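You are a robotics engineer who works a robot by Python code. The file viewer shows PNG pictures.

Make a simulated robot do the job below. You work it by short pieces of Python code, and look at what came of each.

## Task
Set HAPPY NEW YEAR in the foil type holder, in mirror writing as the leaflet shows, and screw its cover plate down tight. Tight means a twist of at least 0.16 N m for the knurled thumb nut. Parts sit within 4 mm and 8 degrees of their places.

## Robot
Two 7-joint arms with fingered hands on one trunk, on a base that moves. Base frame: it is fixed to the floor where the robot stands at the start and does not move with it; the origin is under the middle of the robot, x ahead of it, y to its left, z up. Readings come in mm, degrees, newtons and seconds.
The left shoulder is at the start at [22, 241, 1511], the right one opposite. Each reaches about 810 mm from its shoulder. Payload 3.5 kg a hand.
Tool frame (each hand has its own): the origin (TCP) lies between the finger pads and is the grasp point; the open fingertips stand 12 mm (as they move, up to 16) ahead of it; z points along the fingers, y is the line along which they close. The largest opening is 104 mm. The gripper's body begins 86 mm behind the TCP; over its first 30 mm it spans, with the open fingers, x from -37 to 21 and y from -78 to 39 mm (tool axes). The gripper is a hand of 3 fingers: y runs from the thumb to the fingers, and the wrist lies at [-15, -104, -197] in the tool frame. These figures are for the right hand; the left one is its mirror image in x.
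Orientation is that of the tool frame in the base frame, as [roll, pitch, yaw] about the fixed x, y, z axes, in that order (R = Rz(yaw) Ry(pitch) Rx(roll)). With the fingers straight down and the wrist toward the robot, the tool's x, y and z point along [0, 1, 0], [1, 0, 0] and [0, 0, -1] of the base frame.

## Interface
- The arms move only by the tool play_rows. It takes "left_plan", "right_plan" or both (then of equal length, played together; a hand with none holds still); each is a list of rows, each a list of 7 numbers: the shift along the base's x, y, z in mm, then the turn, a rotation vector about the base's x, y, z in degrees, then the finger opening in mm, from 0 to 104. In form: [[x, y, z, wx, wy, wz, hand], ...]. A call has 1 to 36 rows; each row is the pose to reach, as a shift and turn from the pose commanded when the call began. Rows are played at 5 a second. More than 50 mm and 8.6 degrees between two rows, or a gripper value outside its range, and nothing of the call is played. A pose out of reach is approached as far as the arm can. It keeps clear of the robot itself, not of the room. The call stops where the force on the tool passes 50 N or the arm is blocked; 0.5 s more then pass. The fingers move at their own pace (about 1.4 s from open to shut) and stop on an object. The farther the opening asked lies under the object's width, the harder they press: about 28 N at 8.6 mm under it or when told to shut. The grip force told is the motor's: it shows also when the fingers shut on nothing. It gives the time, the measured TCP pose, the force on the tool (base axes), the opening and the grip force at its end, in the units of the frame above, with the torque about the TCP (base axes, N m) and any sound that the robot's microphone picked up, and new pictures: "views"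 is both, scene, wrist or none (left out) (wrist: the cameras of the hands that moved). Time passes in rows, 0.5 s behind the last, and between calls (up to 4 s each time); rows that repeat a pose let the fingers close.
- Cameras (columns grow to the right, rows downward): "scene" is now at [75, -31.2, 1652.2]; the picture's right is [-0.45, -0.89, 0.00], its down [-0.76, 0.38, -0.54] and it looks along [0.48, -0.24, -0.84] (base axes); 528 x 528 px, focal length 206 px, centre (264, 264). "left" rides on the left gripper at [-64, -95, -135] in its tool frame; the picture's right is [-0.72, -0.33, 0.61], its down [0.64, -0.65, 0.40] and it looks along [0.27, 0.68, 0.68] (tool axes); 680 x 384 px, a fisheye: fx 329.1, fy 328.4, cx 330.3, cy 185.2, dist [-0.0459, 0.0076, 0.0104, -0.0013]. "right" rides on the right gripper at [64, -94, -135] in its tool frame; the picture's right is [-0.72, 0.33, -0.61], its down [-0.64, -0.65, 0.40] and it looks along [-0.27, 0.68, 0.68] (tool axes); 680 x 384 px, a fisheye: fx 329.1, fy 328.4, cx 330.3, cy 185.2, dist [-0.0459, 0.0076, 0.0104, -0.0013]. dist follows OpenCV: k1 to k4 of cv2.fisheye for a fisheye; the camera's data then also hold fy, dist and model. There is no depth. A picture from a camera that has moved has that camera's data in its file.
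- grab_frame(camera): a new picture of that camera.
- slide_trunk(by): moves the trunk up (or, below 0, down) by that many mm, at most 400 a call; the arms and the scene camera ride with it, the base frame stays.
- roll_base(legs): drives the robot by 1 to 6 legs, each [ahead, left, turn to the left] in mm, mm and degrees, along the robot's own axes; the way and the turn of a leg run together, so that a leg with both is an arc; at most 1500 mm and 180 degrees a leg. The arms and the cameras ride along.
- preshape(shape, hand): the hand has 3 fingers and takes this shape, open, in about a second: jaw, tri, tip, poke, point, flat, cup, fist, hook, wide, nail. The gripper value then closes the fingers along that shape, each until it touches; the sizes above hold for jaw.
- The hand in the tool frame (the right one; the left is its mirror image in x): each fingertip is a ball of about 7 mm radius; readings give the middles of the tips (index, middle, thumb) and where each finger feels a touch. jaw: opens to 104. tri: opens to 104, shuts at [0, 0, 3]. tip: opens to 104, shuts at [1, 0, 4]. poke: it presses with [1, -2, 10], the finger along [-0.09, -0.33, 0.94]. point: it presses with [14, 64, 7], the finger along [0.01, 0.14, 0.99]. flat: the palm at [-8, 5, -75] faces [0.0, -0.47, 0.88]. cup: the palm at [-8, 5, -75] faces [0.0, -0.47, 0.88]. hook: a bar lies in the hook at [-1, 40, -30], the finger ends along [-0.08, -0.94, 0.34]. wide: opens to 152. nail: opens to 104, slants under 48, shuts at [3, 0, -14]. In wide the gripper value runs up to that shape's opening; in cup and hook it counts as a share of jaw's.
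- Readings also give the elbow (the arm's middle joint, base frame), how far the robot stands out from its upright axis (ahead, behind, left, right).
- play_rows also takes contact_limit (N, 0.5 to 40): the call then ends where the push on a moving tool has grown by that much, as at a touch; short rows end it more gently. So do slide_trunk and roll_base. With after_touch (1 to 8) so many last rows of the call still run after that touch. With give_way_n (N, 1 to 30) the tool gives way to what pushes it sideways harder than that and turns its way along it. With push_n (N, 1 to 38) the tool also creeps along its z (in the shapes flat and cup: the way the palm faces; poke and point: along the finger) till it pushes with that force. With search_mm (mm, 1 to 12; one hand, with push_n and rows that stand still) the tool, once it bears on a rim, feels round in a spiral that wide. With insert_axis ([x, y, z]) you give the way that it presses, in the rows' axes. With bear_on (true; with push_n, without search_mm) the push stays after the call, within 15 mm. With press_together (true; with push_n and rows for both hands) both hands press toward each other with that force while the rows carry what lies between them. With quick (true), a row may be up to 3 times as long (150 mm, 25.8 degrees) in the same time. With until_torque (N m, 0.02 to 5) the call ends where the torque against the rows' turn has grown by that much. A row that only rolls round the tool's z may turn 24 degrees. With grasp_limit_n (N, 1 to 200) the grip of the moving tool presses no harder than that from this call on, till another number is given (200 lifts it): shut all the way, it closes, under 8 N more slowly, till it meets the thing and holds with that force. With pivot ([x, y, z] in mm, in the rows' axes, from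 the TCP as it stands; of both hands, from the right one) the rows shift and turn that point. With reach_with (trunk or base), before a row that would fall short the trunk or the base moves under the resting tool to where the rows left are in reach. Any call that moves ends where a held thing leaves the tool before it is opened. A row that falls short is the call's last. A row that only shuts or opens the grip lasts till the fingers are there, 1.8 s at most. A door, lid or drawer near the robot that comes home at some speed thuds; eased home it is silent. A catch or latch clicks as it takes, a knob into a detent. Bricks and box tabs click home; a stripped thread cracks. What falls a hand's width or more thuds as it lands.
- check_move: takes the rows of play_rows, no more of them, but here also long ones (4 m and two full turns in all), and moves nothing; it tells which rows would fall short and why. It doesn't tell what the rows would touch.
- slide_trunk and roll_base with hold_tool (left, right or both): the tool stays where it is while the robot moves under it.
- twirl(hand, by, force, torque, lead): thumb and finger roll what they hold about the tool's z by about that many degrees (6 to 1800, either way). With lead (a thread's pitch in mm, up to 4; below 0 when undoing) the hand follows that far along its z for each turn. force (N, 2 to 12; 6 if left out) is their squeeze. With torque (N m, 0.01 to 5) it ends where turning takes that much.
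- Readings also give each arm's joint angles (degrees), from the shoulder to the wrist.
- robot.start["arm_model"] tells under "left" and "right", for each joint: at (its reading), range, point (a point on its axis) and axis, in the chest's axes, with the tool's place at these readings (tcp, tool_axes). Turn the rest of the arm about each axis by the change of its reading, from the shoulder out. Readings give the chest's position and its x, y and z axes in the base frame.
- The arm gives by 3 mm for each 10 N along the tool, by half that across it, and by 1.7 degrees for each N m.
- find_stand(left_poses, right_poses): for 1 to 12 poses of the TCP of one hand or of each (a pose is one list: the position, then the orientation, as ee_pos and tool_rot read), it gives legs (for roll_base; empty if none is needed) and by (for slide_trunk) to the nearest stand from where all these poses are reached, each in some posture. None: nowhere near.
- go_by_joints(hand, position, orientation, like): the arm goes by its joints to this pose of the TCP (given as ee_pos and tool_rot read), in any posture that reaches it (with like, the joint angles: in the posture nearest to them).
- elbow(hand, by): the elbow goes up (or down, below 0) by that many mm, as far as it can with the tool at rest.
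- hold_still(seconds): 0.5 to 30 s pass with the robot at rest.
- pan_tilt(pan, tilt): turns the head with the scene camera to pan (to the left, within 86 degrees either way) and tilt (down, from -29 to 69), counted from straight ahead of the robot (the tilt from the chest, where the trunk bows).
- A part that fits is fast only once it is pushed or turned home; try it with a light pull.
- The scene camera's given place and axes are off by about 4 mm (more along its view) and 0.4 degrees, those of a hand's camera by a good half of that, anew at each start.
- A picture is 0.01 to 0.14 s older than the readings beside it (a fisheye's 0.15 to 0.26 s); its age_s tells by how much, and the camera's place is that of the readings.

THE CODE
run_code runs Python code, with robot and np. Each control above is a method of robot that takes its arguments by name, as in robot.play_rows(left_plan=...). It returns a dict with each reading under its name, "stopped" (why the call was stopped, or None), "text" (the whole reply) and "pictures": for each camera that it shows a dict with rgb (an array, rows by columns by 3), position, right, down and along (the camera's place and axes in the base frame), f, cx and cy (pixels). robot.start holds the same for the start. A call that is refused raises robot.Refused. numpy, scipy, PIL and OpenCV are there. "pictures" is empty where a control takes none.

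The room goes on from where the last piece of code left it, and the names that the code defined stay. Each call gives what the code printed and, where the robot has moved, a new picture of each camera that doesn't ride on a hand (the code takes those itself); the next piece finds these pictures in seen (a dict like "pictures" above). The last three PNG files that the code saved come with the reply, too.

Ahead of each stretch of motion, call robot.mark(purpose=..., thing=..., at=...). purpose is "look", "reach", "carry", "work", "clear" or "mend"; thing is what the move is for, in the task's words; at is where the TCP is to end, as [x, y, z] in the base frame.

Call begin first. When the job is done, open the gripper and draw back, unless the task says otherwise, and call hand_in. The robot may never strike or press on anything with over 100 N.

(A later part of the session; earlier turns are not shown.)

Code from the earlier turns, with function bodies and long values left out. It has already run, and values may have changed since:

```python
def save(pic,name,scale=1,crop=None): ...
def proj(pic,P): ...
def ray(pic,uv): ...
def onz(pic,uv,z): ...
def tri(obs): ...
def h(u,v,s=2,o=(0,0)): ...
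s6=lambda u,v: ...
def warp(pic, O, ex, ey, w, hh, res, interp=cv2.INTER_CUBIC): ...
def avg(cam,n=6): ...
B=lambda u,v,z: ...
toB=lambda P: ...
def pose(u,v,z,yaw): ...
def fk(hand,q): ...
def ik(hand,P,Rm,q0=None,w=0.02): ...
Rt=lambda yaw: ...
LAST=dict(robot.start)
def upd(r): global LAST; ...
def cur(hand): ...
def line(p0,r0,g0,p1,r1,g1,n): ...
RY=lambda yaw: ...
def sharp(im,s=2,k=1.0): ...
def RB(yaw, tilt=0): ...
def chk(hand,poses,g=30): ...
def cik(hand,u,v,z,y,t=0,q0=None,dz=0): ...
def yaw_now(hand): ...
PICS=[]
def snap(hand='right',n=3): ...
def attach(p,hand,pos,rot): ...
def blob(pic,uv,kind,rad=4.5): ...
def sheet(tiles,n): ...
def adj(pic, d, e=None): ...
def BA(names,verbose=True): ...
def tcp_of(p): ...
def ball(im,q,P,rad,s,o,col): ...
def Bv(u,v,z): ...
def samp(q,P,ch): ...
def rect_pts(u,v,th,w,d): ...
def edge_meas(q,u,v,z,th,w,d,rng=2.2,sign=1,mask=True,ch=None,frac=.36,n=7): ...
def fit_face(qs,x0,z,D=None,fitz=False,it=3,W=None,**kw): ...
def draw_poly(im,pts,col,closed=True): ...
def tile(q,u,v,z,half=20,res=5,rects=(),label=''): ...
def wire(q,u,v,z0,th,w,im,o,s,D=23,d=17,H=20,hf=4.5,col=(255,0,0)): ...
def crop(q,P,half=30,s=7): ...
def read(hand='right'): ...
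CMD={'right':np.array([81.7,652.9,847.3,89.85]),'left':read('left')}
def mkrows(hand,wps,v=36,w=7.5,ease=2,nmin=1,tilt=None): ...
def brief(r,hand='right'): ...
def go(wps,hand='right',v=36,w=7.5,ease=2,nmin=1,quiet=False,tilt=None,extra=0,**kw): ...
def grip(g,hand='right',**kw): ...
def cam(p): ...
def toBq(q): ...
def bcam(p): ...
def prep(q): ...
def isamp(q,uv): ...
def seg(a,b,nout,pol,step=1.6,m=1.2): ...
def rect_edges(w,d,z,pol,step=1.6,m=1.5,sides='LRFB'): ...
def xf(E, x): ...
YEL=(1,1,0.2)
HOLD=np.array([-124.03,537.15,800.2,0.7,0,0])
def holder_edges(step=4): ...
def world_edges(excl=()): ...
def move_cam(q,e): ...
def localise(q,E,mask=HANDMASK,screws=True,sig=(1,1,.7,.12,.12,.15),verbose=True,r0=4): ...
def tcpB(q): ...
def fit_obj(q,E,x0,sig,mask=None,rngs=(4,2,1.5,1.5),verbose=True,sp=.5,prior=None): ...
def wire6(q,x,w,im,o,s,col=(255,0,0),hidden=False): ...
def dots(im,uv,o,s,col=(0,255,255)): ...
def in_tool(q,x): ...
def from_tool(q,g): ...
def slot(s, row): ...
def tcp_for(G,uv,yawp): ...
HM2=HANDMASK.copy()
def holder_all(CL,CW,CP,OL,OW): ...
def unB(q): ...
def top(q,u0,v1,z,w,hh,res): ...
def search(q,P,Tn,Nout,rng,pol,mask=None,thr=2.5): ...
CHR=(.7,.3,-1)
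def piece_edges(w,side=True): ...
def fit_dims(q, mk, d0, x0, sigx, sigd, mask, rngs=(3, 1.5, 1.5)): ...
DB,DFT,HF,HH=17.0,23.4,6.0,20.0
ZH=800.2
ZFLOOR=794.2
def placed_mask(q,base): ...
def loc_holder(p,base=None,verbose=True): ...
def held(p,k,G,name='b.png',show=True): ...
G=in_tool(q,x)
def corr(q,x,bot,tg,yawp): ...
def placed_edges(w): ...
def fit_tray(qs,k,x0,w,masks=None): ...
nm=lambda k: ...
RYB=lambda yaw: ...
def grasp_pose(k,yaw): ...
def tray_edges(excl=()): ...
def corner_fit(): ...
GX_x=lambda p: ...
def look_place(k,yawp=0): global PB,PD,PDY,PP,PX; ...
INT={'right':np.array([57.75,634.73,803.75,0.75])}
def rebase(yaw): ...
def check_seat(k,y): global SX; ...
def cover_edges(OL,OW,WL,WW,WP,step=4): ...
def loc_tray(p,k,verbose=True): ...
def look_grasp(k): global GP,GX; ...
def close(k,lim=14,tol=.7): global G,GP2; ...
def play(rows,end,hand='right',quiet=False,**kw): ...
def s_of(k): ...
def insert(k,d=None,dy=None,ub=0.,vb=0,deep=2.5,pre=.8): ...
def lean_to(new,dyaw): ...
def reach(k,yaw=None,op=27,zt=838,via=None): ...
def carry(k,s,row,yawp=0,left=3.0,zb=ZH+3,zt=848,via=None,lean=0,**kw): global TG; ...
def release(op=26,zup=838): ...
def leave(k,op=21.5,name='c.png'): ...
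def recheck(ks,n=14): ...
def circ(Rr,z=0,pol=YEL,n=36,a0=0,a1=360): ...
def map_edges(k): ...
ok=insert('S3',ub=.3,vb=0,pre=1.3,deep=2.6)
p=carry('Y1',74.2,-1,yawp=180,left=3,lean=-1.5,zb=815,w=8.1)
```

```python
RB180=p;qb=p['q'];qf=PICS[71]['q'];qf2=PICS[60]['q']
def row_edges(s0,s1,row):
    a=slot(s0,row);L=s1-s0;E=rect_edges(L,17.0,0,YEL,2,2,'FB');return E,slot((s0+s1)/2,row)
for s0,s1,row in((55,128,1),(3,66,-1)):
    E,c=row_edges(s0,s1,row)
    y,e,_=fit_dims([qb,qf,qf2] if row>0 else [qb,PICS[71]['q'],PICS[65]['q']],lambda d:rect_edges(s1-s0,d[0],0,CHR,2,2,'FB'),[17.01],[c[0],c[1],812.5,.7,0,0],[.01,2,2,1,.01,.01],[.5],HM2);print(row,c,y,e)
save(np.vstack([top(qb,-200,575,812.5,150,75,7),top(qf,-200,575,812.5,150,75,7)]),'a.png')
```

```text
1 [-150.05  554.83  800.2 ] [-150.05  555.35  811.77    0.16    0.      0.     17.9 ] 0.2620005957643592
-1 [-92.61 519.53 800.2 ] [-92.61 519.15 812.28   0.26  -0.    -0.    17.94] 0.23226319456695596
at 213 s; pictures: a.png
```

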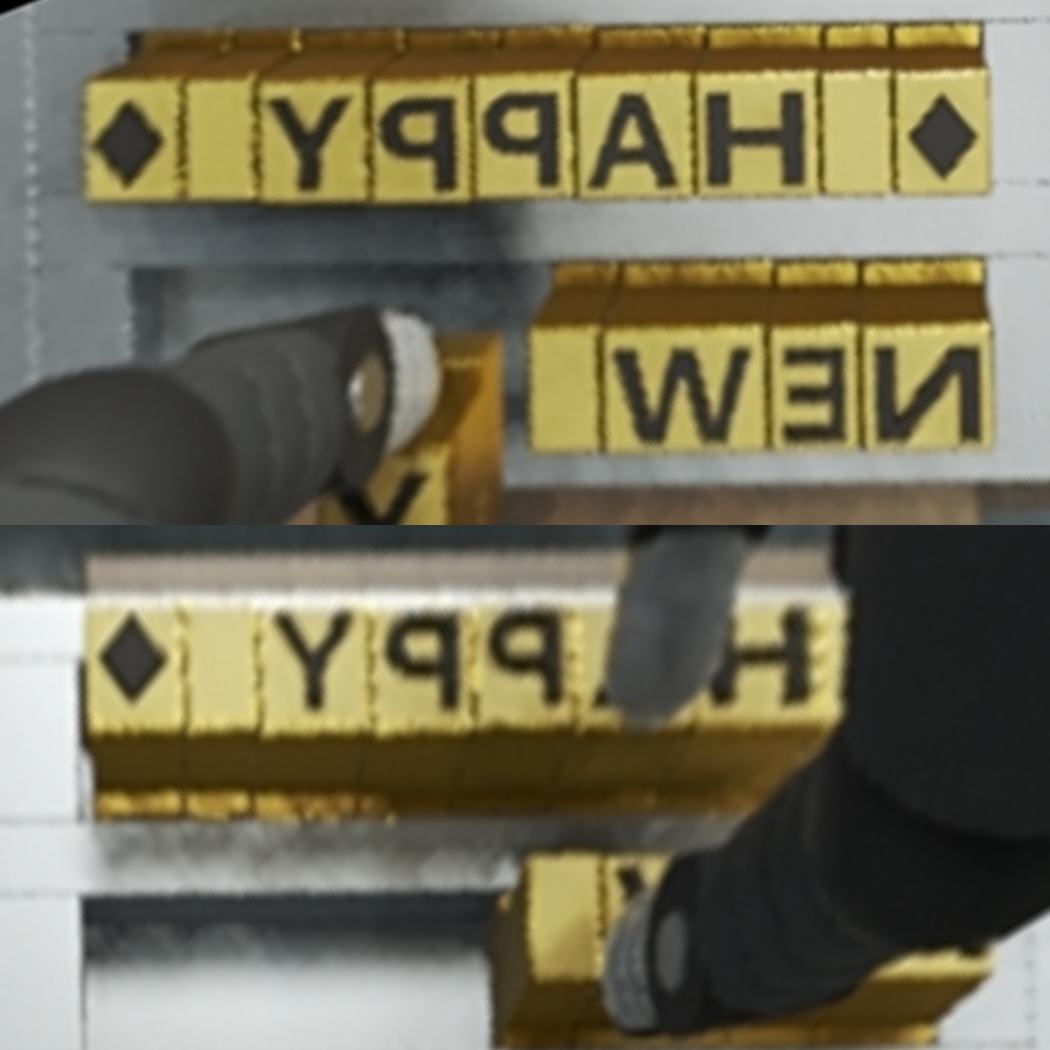

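```python
ZPL=812.1
def insert(k,d=None,dy=None,ub=0.,vb=0,deep=2.5,pre=.8):
    d=PD if d is None else d;c=CMD['right']
    if dy is None: dy=float(np.clip(.7*PDY+.3*((HOLD[3]-.5-c[3]+90)%180-90),-6,6))
    zb=PX[2]-HH;z=lambda b:c[2]+b-zb;u=c[0]+d[0]+ub;v=c[1]+d[1]+vb;y=c[3]+dy
    w=[(u-pre-1,v,z(811),y,0,4.5)] if zb>812 else []
    w+=[(u-pre,v,z(min(zb-.3,ZH+2.4)),y,0,3.5 if w else 2.5),(u-pre+.2,v,z(ZH-2),y,0,1.5),(u,v,z(ZFLOOR+1),y,0,1.5),(u,v,z(ZFLOOR-deep),y,0,1.6)]
    r=go(w,ease=0,contact_limit=2.5,quiet=True);print('stop' if r['stopped'] else 'no stop',read(),'F',toB(np.array(r['right_contact_force'])),r.get('right_touch'))
    return check_seat(k,y)
ok=insert('Y1',ub=0,vb=-.1,pre=.9,deep=2.6);print(ok)
```

```text
stop [-135.09  517.19  815.3   179.58] F [-1.72  1.22 -1.  ] [[1.4, 7.6, 4.2], None, [0.3, -9.4, 3.3]]
true tcp [-133.78  517.74  814.13  179.86   -1.42   -0.18] face [-132.79  517.51  815.02 -178.9 ] off target [-0.46 -1.17] above floor 0.8
True
at 215 s; pictures: scene, b.png
```

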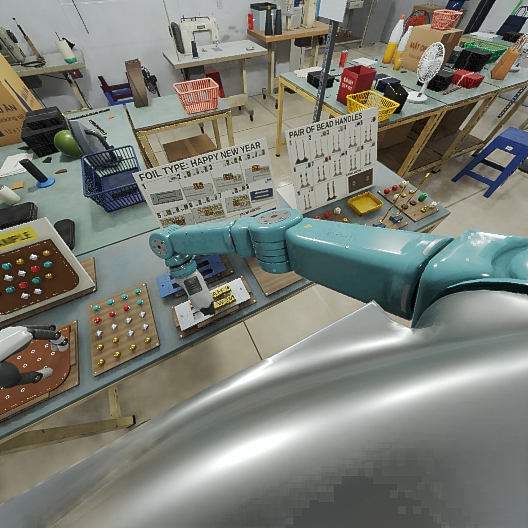

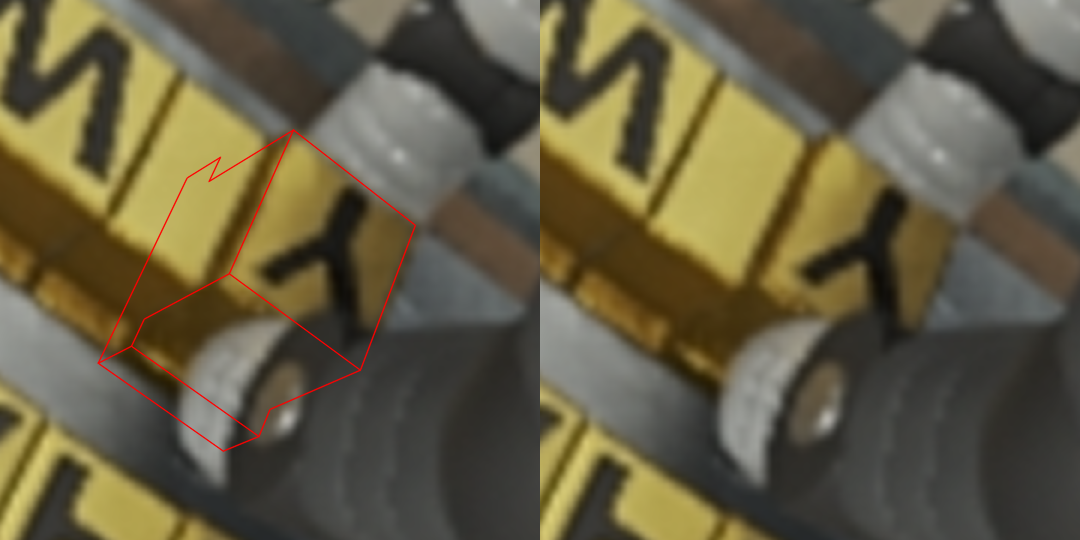

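```python
p=leave('Y1',op=22.5);recheck(['E2','A2','R'])
```

```text
7 rows t 217.9 stop None | cmd [-133.78  516.54  838.    179.86] read [-135.86  517.72  839.6   179.59] rp [178.5, -0.4] F [ 0.4 -0.4  0.5] T [0.   0.   0.01] w 22.9 g 0.0
placed Y1 [-133.78  518.53  812.1   180.53] off [-1.48 -0.52] tcp [-133.92  516.58  837.76  179.91   -1.14   -0.21]
{'N': np.float64(9.8), 'E1': np.float64(25.8), 'W': np.float64(44.8), 'S3': np.float64(61.0), 'Y1': np.float64(75.7)}
at 218 s; pictures: scene, c.png, d.png
```

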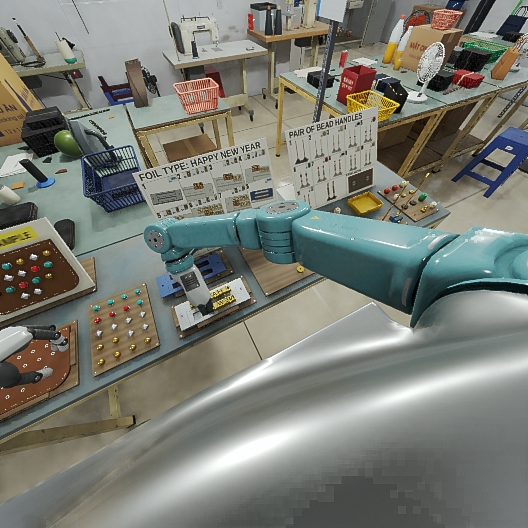

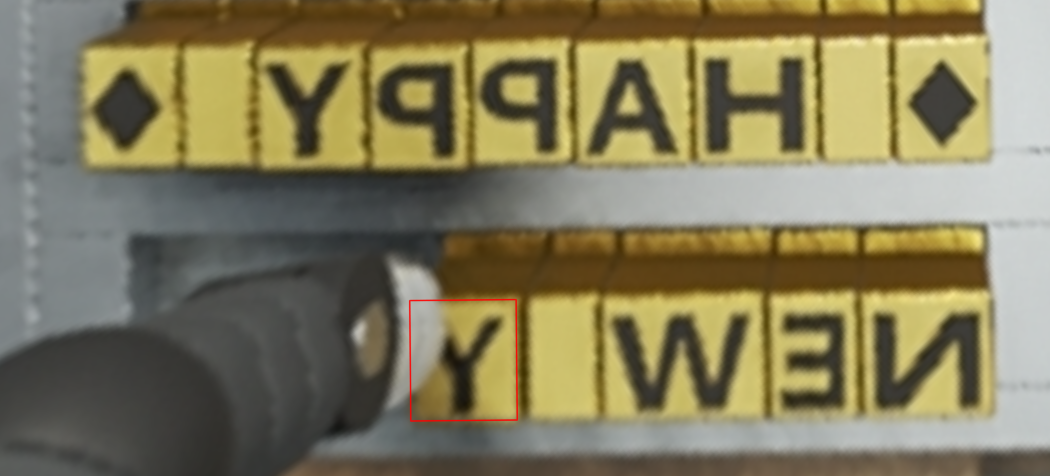

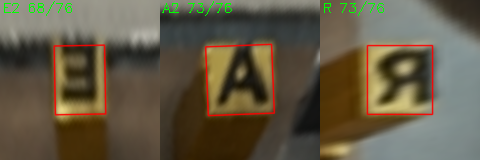

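```python
GOFF=np.array([1.3,-0.4,-0.2]);INT['right'][2]+=.5
p=reach('E2',zt=842)
```

```text
last true-int [ 0.94 -1.18  0.4   0.36]
30 rows t 224.3 stop None | cmd [184.09 689.22 806.1    1.  ] read [187.05 688.69 807.1    0.8 ] rp [-180.0, -0.2] F [ 0.3  0.  -0.2] T [-0.02  0.04  0.  ] w 26.5 g 0.1
loc e [-1.55  1.7  -1.41 -0.11  0.28 -0.03] n 42 2 med px 0.37 sd [0.42 0.57 0.49 0.21 0.13 0.09]
fit [183.12 689.66 806.3    3.06   0.     0.  ] n 62 / 82 med px 0.57 sd [0.1  0.11 0.01 0.96 0.01 0.01]
true tcp [183.43 689.42 805.25   0.81  -0.03   0.36] piece in tool [ 0.31  0.25 -1.05] dyaw 2.3 map [182.8 688.8   1. ]
at 224 s; pictures: scene, a.png
```

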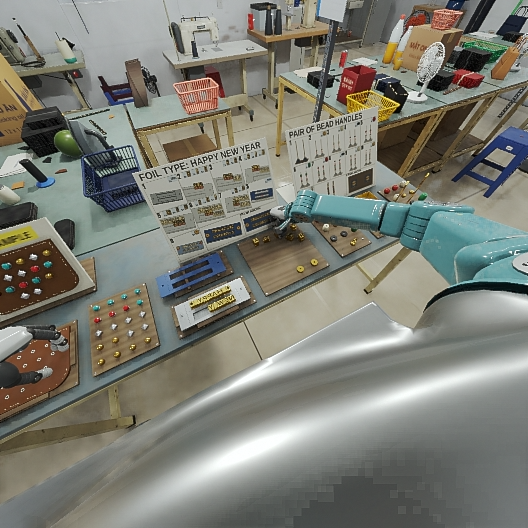

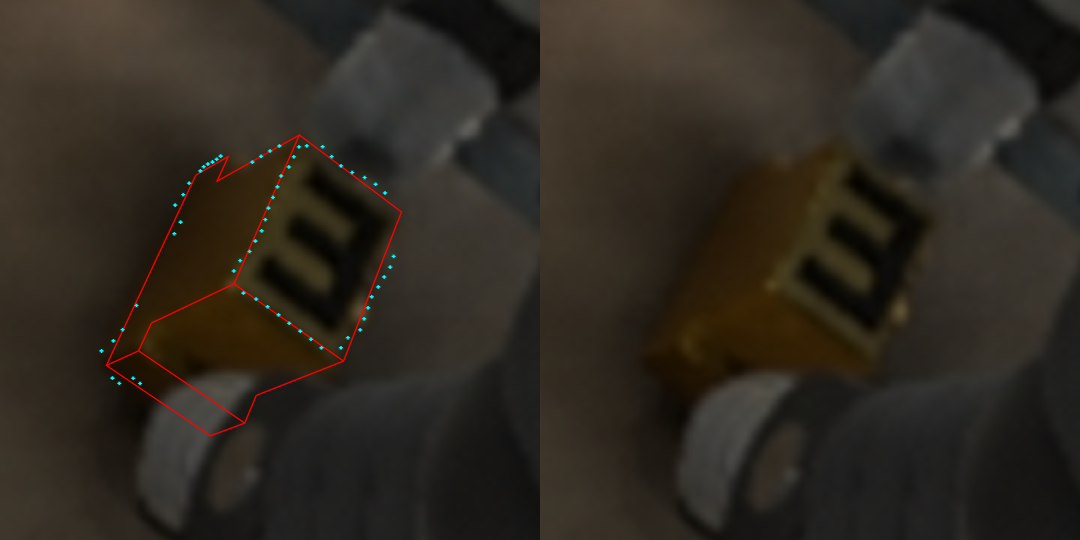

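```python
GOFF=np.array([0.9,-0.2,-0.5])
r=close('E2');p=carry('E2',88.9,-1,left=3.5,lean=3,zb=ZH+4)
```

```text
2 rows t 226.1 stop None | cmd [184.01 689.88 805.25   0.81] read [185.54 688.91 806.7    0.8 ] rp [-180.0, -0.2] F [ 0.2 -0.7  0.4] T [ 0.04 -0.05  0.01] w 13.5 g 14.5 right_touch: [[0.6, 7.5, 3.9], -, [0.2, -11.0, 3.0]]
held [ 1.38 -1.24 -1.77] yaw in tool 1.4 tilt [0.11 1.29] tcp [184.17 690.63 804.52   0.74  -0.36   0.07] tips [1.7, 10.6, 3.0] [0.1, -15.5, 3.0]
   last true-int [-2.41  1.53 -0.78 -0.16]
18 rows t 230.2 stop None | cmd [-149.13  520.72  822.43    0.3 ] read [-147.67  519.61  823.4     0.08] rp [177.1, -0.3] F [-0.3  0.6 -1. ] T [-0.    0.03  0.  ] w 13.5 g 13.7 right_touch: [[1.4, 6.7, 4.6], -, [0.4, -11.5, 3.0]]
loc e [-0.96  1.47  0.72 -0.48  0.14  0.19] n 101 0 med px 0.11 sd [0.48 0.43 0.65 0.19 0.11 0.08]
fit [-151.81  517.49  824.63    1.47    0.95    1.27] n 66 / 82 med px 0.35 sd [0.11 0.16 0.16 0.63 0.57 0.41]
true tcp [-150.21  518.91  822.86    0.38    2.64    0.29] true-cmd [-1.08 -1.81  0.44  0.08] in tool [ 1.62 -1.32 -1.82] | bottom [-152.23  517.79  806.13] corr [5.24 1.05] -0.77
at 230 s; pictures: scene, b.png
```

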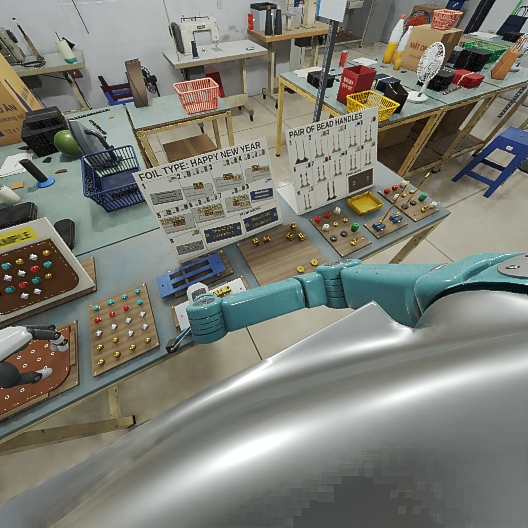

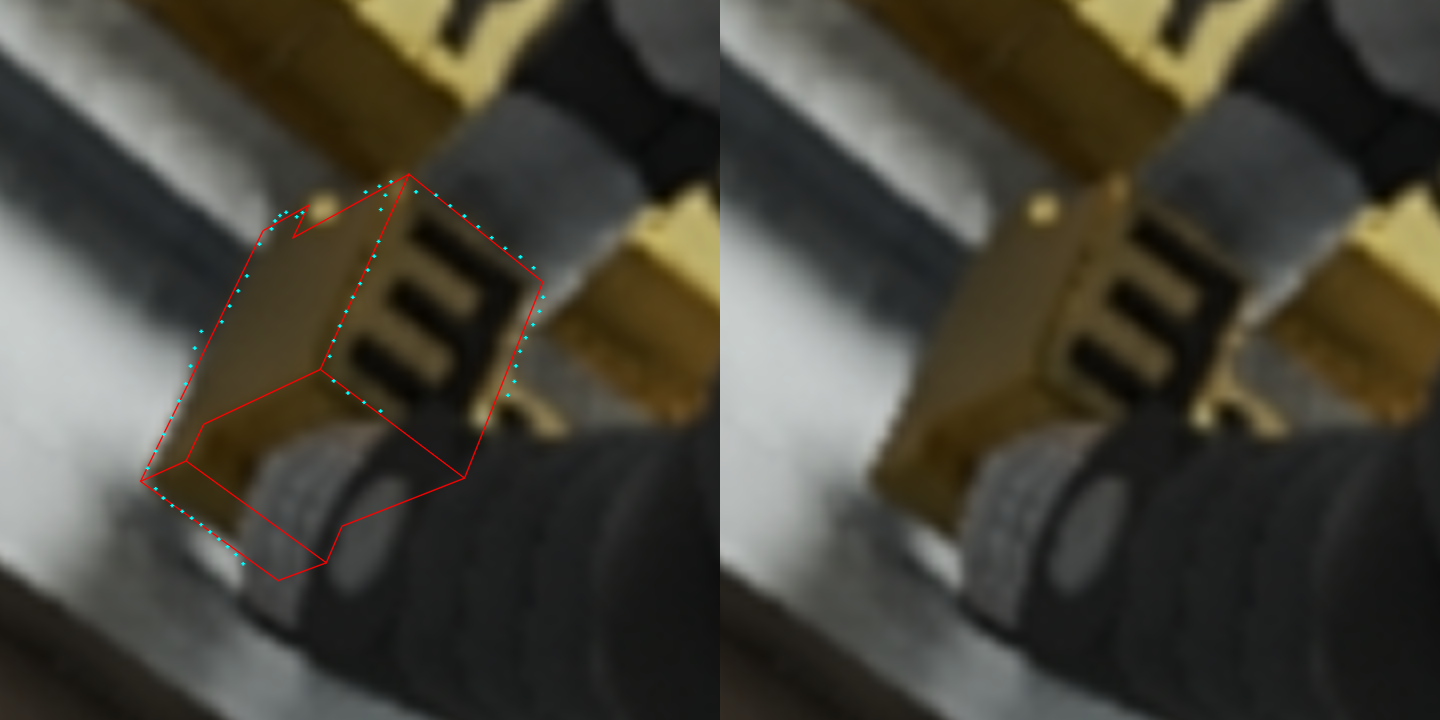

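```python
def release(op=26,zup=838):
    c=CMD['right'];robot.mark(purpose='clear',thing='type in the holder',at=B(c[0],c[1],zup).tolist())
    dv=float(np.clip(-1.2+.8*(in_tool(PP['q'],PX)[0][1]-.5),-2.6,-.6));dz=1.0;R=lambda a,z:[*map(float,B(0,dv*a,z)),0,0,0,op]
    rows=[R(.5,dz*.5),R(1,dz),R(1,dz)]+[R(1,d) for d in np.array([.14,.45,.82,1])*(zup-c[2])]
    return play(rows,[c[0],c[1]+dv,zup,c[3],op])
ok=insert('E2',ub=.3,vb=0,pre=1.6,deep=2.3);print(ok)
if ok:
    p=leave('E2');p=reach('A2')
```

```text
stop [-142.1   520.59  813.2    -0.4 ] F [-0.92 -1.16  0.6 ] [[1.3, 7.0, 3.7], None, [0.7, -11.2, 2.1]]
true tcp [-144.66  519.86  812.76   -0.08    2.97    0.03] face [-146.28  518.44  814.51    1.  ] off target [ 0.39 -0.02] above floor 0.3
True
7 rows t 234.7 stop None | cmd [-144.66  517.26  838.     -0.08] read [-141.79  519.09  836.5    -0.4 ] rp [176.8, 0.0] F [-0.3  0.7  0.4] T [-0.06 -0.02  0.04] w 24.4 g 0.0
placed E2 [-147.14  518.89  812.1     2.64] off [-0.13  0.02] tcp [-143.11  517.95  836.74   -0.06    2.82    0.18]
{'N': np.float64(9.8), 'E1': np.float64(25.8), 'W': np.float64(44.8), 'S3': np.float64(61.0), 'Y1': np.float64(75.7), 'E2': np.float64(89.0)}
   last true-int [-1.42 -0.62  0.6   0.33]
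14 rows t 237.9 stop None | cmd [ 95.51 691.49 805.8    2.24] read [ 97.15 689.61 807.3    1.9 ] rp [-179.9, -0.3] F [ 1.1 -1.   0.2] T [-0.03 -0.01  0.  ] w 27.8 g 0.1
loc e [-2.01  2.17 -1.18  0.06 -0.24  0.22] n 78 4 med px 0.16 sd [0.37 0.39 0.41 0.15 0.11 0.06]
fit [ 94.66 691.61 806.3    1.89  -0.    -0.  ] n 71 / 93 med px 0.44 sd [0.07 0.11 0.01 0.75 0.01 0.01]
true tcp [ 95.33 692.47 805.92   2.19   0.15   0.14] piece in tool [ 0.7  -0.83 -0.38] dyaw -0.3 map [ 94.62 691.26   2.24]
at 238 s; pictures: scene, b.png, c.png, a.png
```

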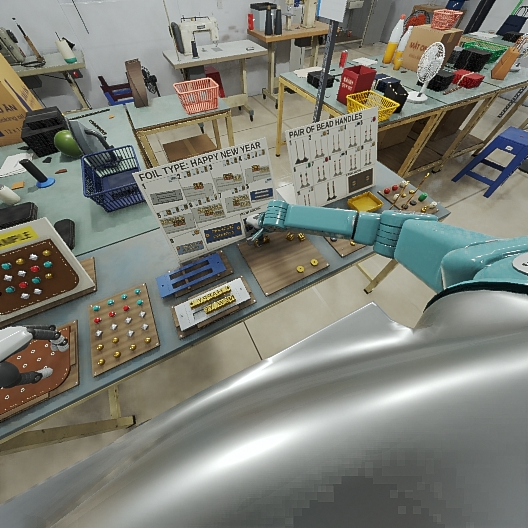

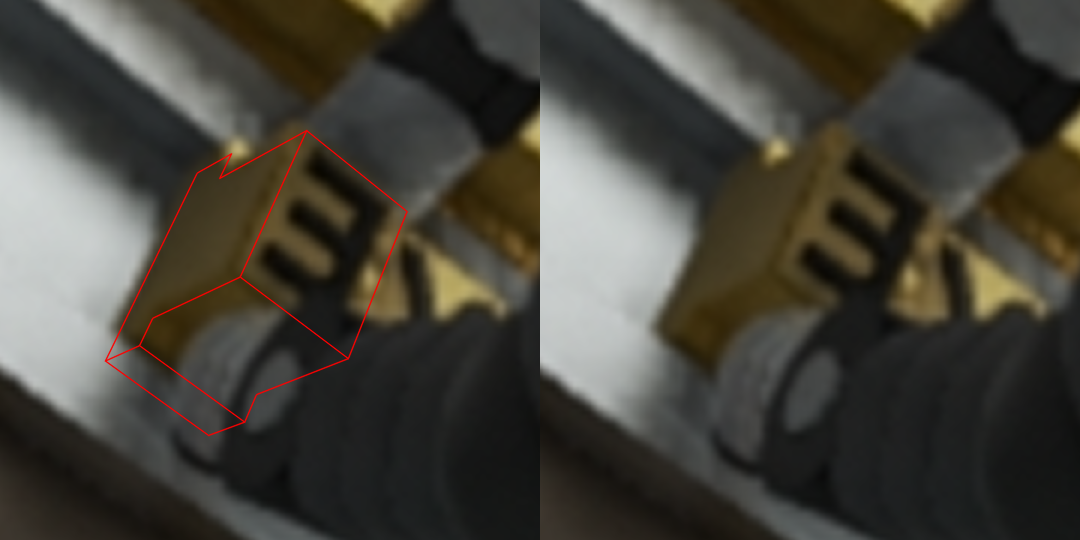

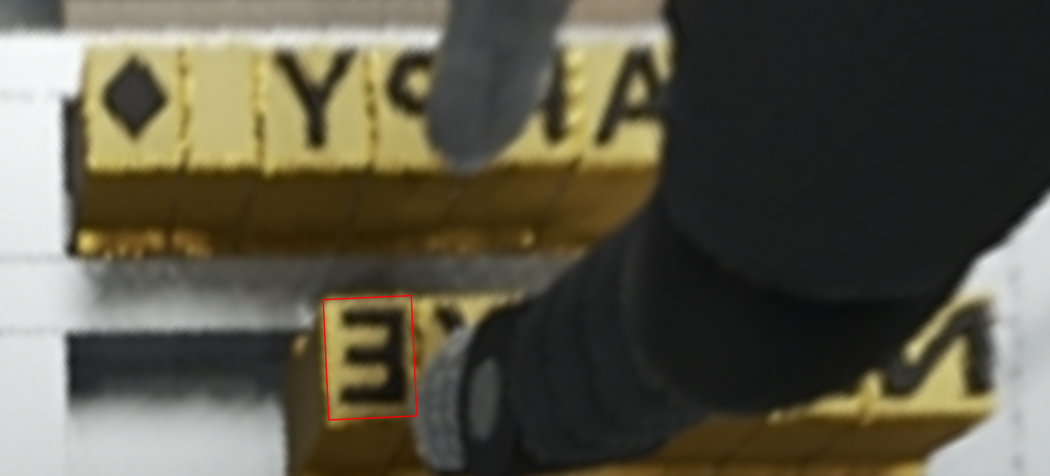

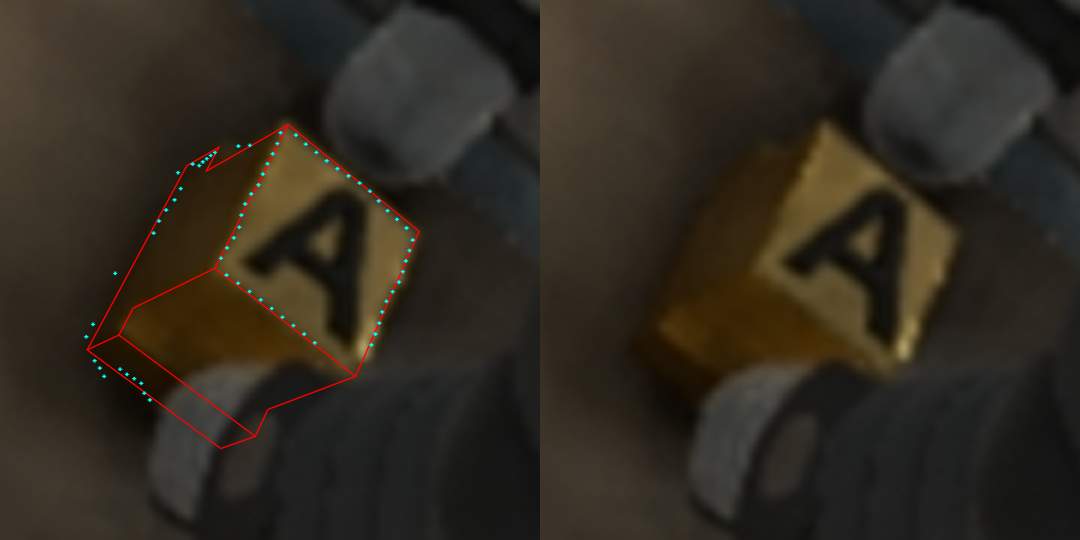

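```python
r=close('A2');p=carry('A2',103.6,-1,left=2.5,lean=3,zb=ZH+4)
```

```text
1 rows t 239.5 stop None | cmd [ 95.33 692.47 805.92   2.19] read [ 97.42 689.5  807.2    1.9 ] rp [-179.9, -0.3] F [-0.4 -0.7 -0.6] T [0.02 0.02 0.02] w 16.4 g 13.9 right_touch: [[0.9, 9.1, 3.0], -, [-0.2, -8.8, 2.4]]
held [ 0.56  0.91 -0.79] yaw in tool 0.8 tilt [-3.53  1.95] tcp [ 95.09 691.9  805.51   2.2    0.11   0.17] tips [0.6, 12.8, 2.7] [0.5, -13.9, 1.5]
   last true-int [-2.32  0.95  0.51  0.06]
16 rows t 243.1 stop None | cmd [-163.64  518.38  823.41    0.3 ] read [-161.53  517.67  823.6     0.19] rp [176.9, -0.2] F [ 0.1  0.3 -0.8] T [0.03 0.01 0.  ] w 16.4 g 14.1 right_touch: [[0.8, 8.8, 2.1], -, [-0.1, -9.8, 1.1]]
loc e [-0.26  0.62  0.36 -0.27 -0.07  0.3 ] n 95 0 med px 0.10 sd [0.42 0.4  0.6  0.16 0.1  0.08]
fit [-163.84  515.8   825.84    0.55    2.18    1.01] n 72 / 93 med px 0.20 sd [0.1  0.2  0.16 0.56 0.75 0.38]
true tcp [-163.39  515.29  824.97    0.37    2.9     0.  ] true-cmd [ 0.25 -3.09  1.55  0.07] in tool [ 0.45  0.56 -0.85] | bottom [-164.18  516.5   807.36] corr [2.47 2.19] 0.15
at 243 s; pictures: scene, b.png
```

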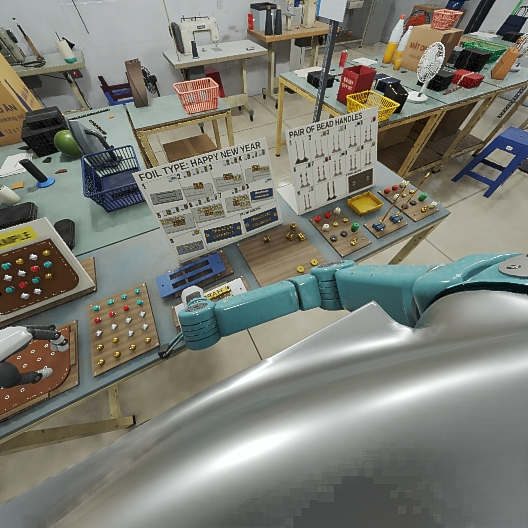

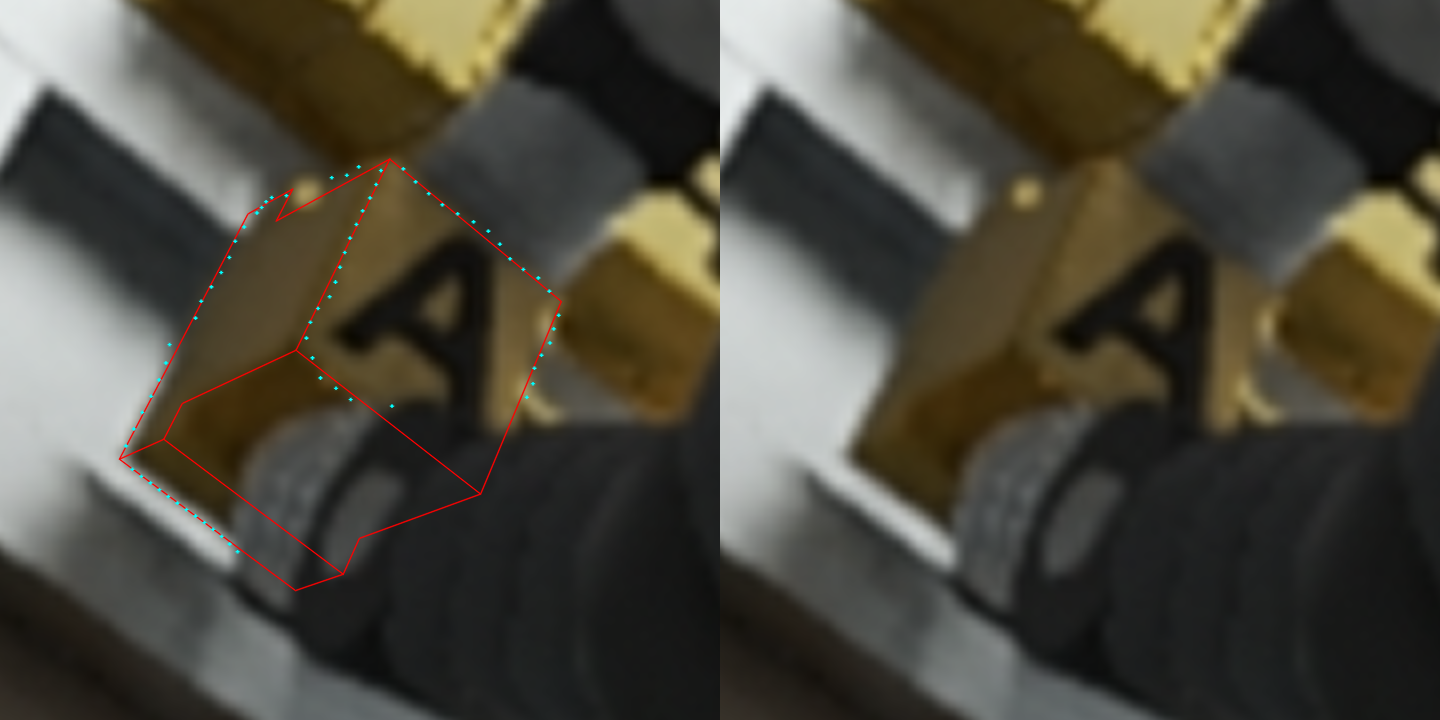

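```python
ok=insert('A2',ub=.4,vb=0,pre=1.1,deep=2.6);print(ok)
if ok:
    p=leave('A2');RA2=p;save(np.hstack([top(p['q'],-200,540,800.2,50,40,12),top(p['q'],-200,540,ZPL,50,40,12)]),'c.png');recheck(['R']);p=reach('R')
```

```text
stop [-159.72  518.77  811.8     0.19] F [-0.47 -1.18  1.  ] [[0.7, 8.9, 2.8], None, [1.7, -9.7, 3.5]]
true tcp [-161.32  518.48  812.43    0.43    2.8     0.06] face [-161.78  518.99  813.31    0.61] off target [-0.42  0.97] above floor -0.9
True
7 rows t 247.9 stop None | cmd [-161.32  517.32  838.      0.43] read [-160.48  518.77  838.7     0.19] rp [176.9, -0.2] F [-0.2  0.5  0.3] T [-0.    0.01  0.02] w 21.8 g 0.1
placed A2 [-162.07  518.53  812.1     2.24] off [-0.37 -0.16] tcp [-160.86  518.56  837.16    0.37    2.96    0.01]
{'N': np.float64(9.8), 'E1': np.float64(25.8), 'W': np.float64(44.8), 'S3': np.float64(61.0), 'Y1': np.float64(75.7), 'E2': np.float64(89.0), 'A2': np.float64(104.0)}
   last true-int [-1.99 -0.25  2.09  0.11]
17 rows t 251.8 stop None | cmd [257.4 635.2 805.8   0. ] read [259.27 634.   806.6   -0.1 ] rp [-180.0, -0.4] F [-0.2 -0.1 -0.3] T [-0.01 -0.01 -0.04] w 25.9 g 0.1
loc e [-0.13  3.78 -1.89 -0.29  0.27  0.34] n 72 0 med px 0.35 sd [0.57 0.78 0.39 0.26 0.2  0.07]
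fit [255.35 635.62 806.3    1.21  -0.     0.  ] n 79 / 93 med px 0.24 sd [0.06 0.1  0.01 0.56 0.01 0.01]
true tcp [257.2  637.25 804.23   0.2   -0.21   0.76] piece in tool [ 1.88 -1.63 -2.04] dyaw 1.0 map [256.5 635.    0. ]
at 252 s; pictures: scene, c.png, d.png, a.png
```

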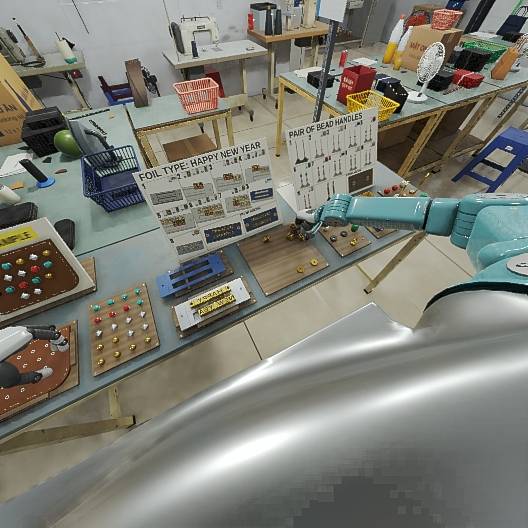

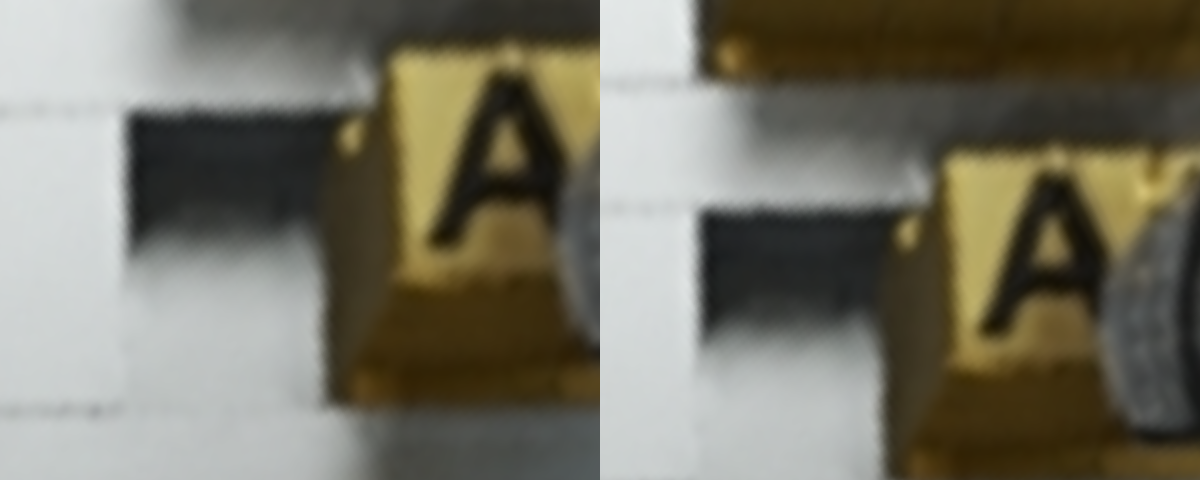

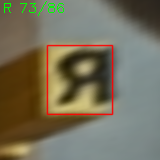

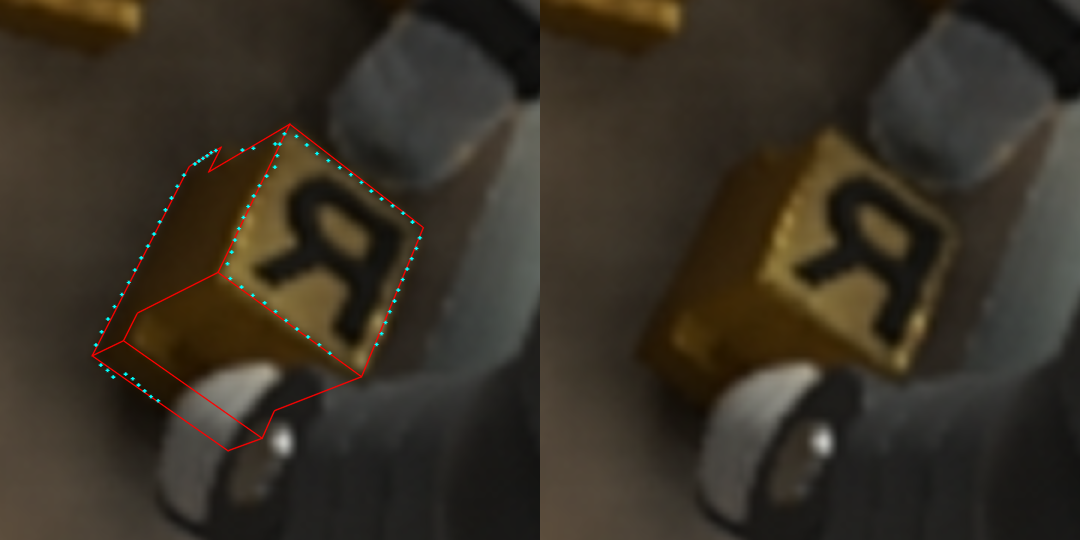

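```python
GOFF=np.array([1.2,-0.4,-0.9])
r=close('R');p=carry('R',122.1,-1,left=3,lean=3,zb=ZH+4)
```

```text
3 rows t 253.2 stop None | cmd [256.55 636.03 805.4    0.2 ] read [258.62 632.74 808.9   -0.1 ] rp [179.9, -0.3] F [ 0.4 -0.2  0.1] T [ 0.01 -0.01 -0.03] w 14.2 g 14.4 right_touch: [[0.8, 7.6, 3.9], -, [0.4, -10.0, 2.7]]
held [ 1.72 -1.6  -1.75] yaw in tool 1.4 tilt [-1.28  1.06] tcp [256.84 635.82 804.51   0.22  -0.39   0.84] tips [0.9, 12.0, 4.5] [0.0, -14.9, 1.5]
   last true-int [-1.81  2.44 -1.65  0.32]
20 rows t 257.6 stop None | cmd [-181.49  520.67  822.45    0.3 ] read [-180.35  519.9   824.1     0.18] rp [176.9, -0.4] F [ 0.4  0.5 -0.9] T [-0.02  0.01  0.  ] w 13.7 g 13.7 right_touch: [[0.5, 8.1, 4.2], -, [-0.5, -10.1, 2.8]]
loc e [-1.95  1.22  1.81 -0.06 -0.27  0.16] n 83 0 med px 0.09 sd [0.5  0.4  0.82 0.18 0.13 0.09]
fit [-184.88  517.67  826.27    1.58    0.57    0.06] n 61 / 93 med px 0.16 sd [0.14 0.17 0.15 0.54 0.63 0.46]
true tcp [-183.04  519.39  824.62    0.33    3.08    0.1 ] true-cmd [-1.55 -1.28  2.17  0.03] in tool [ 1.85 -1.62 -1.74] | bottom [-184.91  517.86  807.77] corr [4.72 0.58] -0.88
at 258 s; pictures: scene, b.png
```

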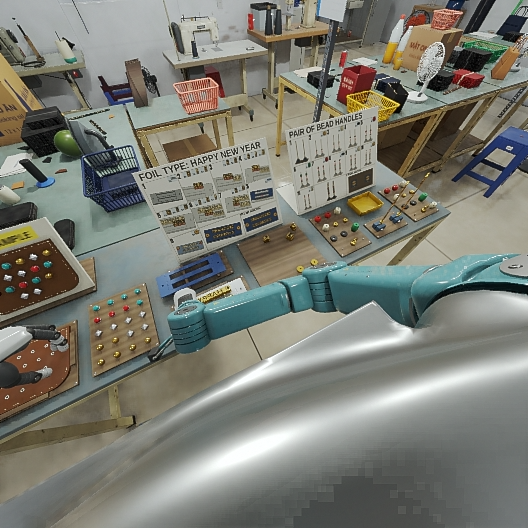

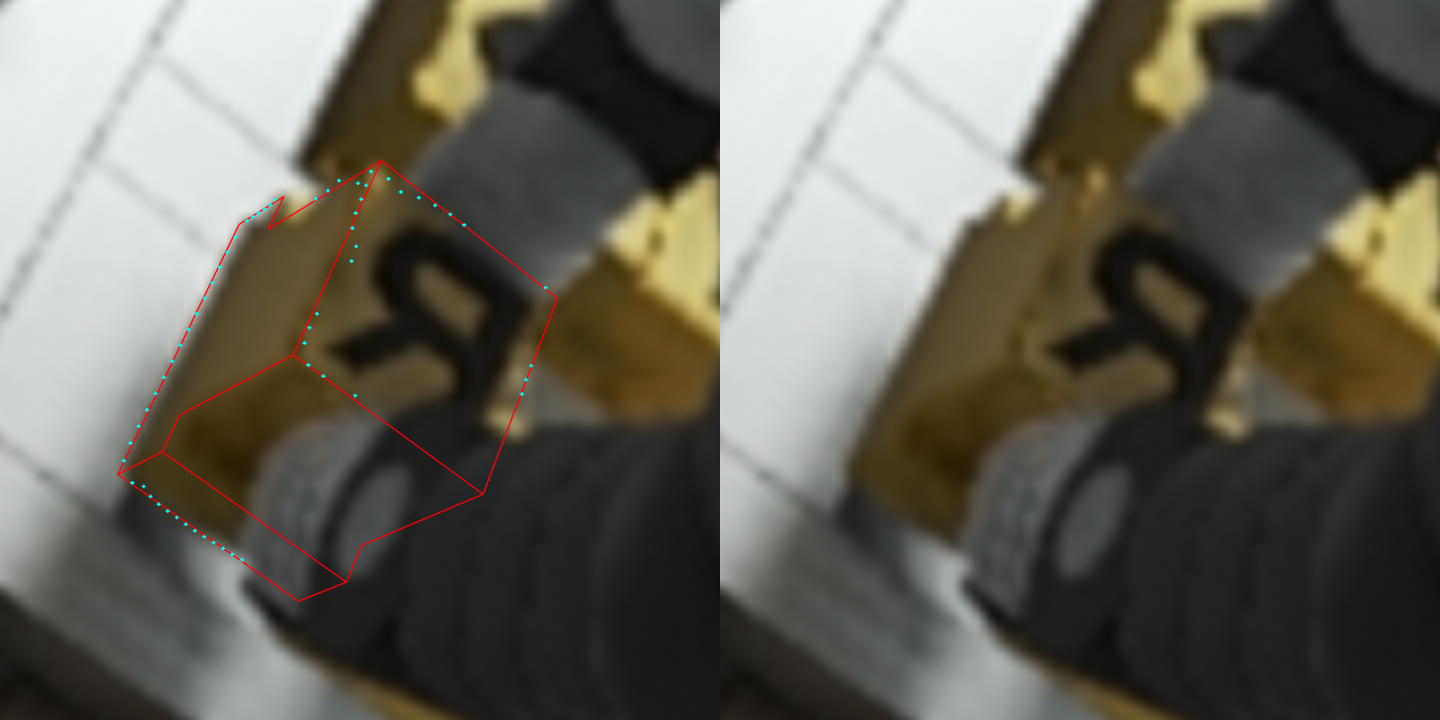

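```python
G=(np.array([1.2,-.7,-.5]),G[1]);q=PP['q'];PX,PB=held(PP,'R',G);PD,PDY=corr(q,PX,PB,TG,HOLD[3]);print(in_tool(q,PX)[0],PB,PD,PDY)
ok=insert('R',ub=.7,vb=0,pre=.1,deep=2.6);print(ok)
```

```text
fit [-184.41  518.48  825.09    1.64    0.32    0.37] n 60 / 93 med px 0.22 sd [0.14 0.18 0.15 0.55 0.64 0.47]
[ 1.37 -0.88 -0.52] [-184.53  518.58  806.59] [ 4.34 -0.14] -0.9359869419313753
stop [-175.65  519.1   812.2    -0.42] F [-1.47 -0.63  0.4 ] [[1.3, 8.3, 3.3], None, [1.2, -10.6, 3.2]]
true tcp [-177.75  518.69  811.99   -0.1     2.99    0.21] face [-179.12  517.79  812.47    1.21] off target [ 0.92 -0.6 ] above floor -1.7
True
at 260 s; pictures: scene, b.png
```

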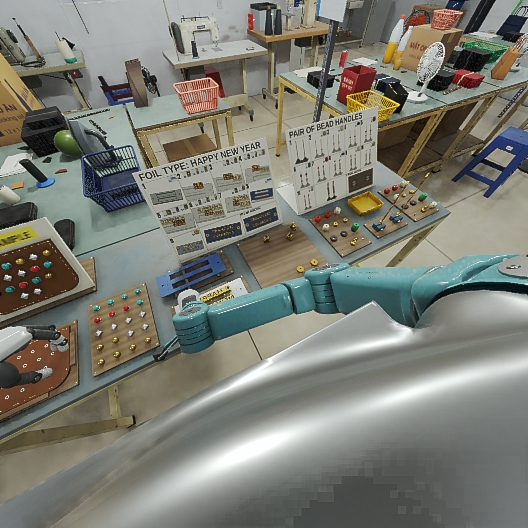

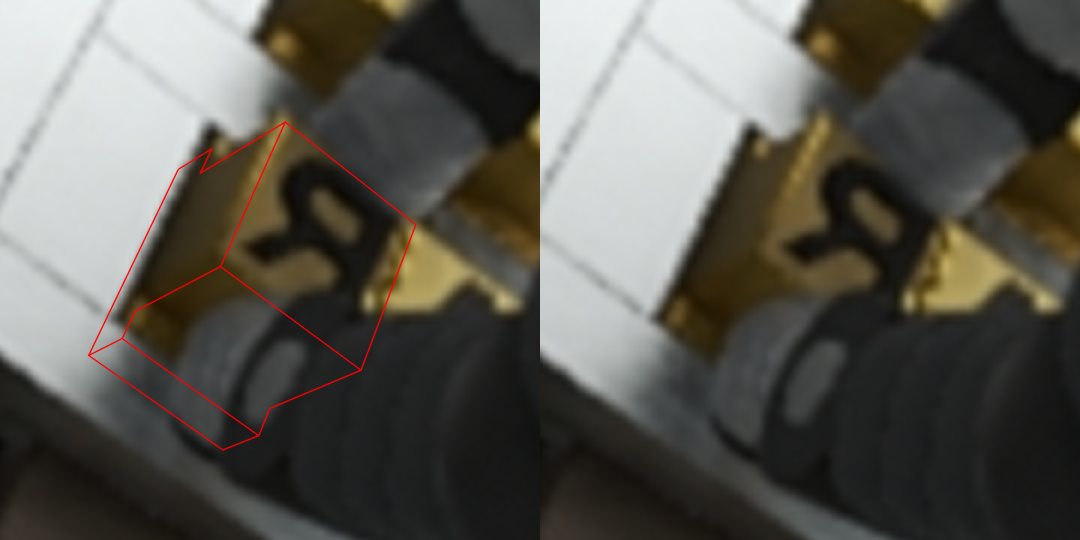

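```python
p=leave('R');RR=p;save(p,'r.png',2)
pl=avg('left',4);pl['hand']='left';save(pl,'l.png',3,(330,0,600,160))
```

```text
7 rows t 262.3 stop None | cmd [-177.75  516.38  838.     -0.1 ] read [-176.1   519.12  837.9    -0.42] rp [176.9, -0.4] F [-0.6 -0.3 -0.2] T [ 0.01 -0.03  0.  ] w 23.0 g 0.0
placed R [-179.36  518.56  812.1     0.82] off [0.84 0.1 ] tcp [-178.36  516.46  837.81   -0.1     3.05    0.21]
{'N': np.float64(9.8), 'E1': np.float64(25.8), 'W': np.float64(44.8), 'S3': np.float64(61.0), 'Y1': np.float64(75.7), 'E2': np.float64(89.0), 'A2': np.float64(104.0), 'R': np.float64(121.3)}
at 262 s; pictures: scene, c.png, r.png, l.png
```

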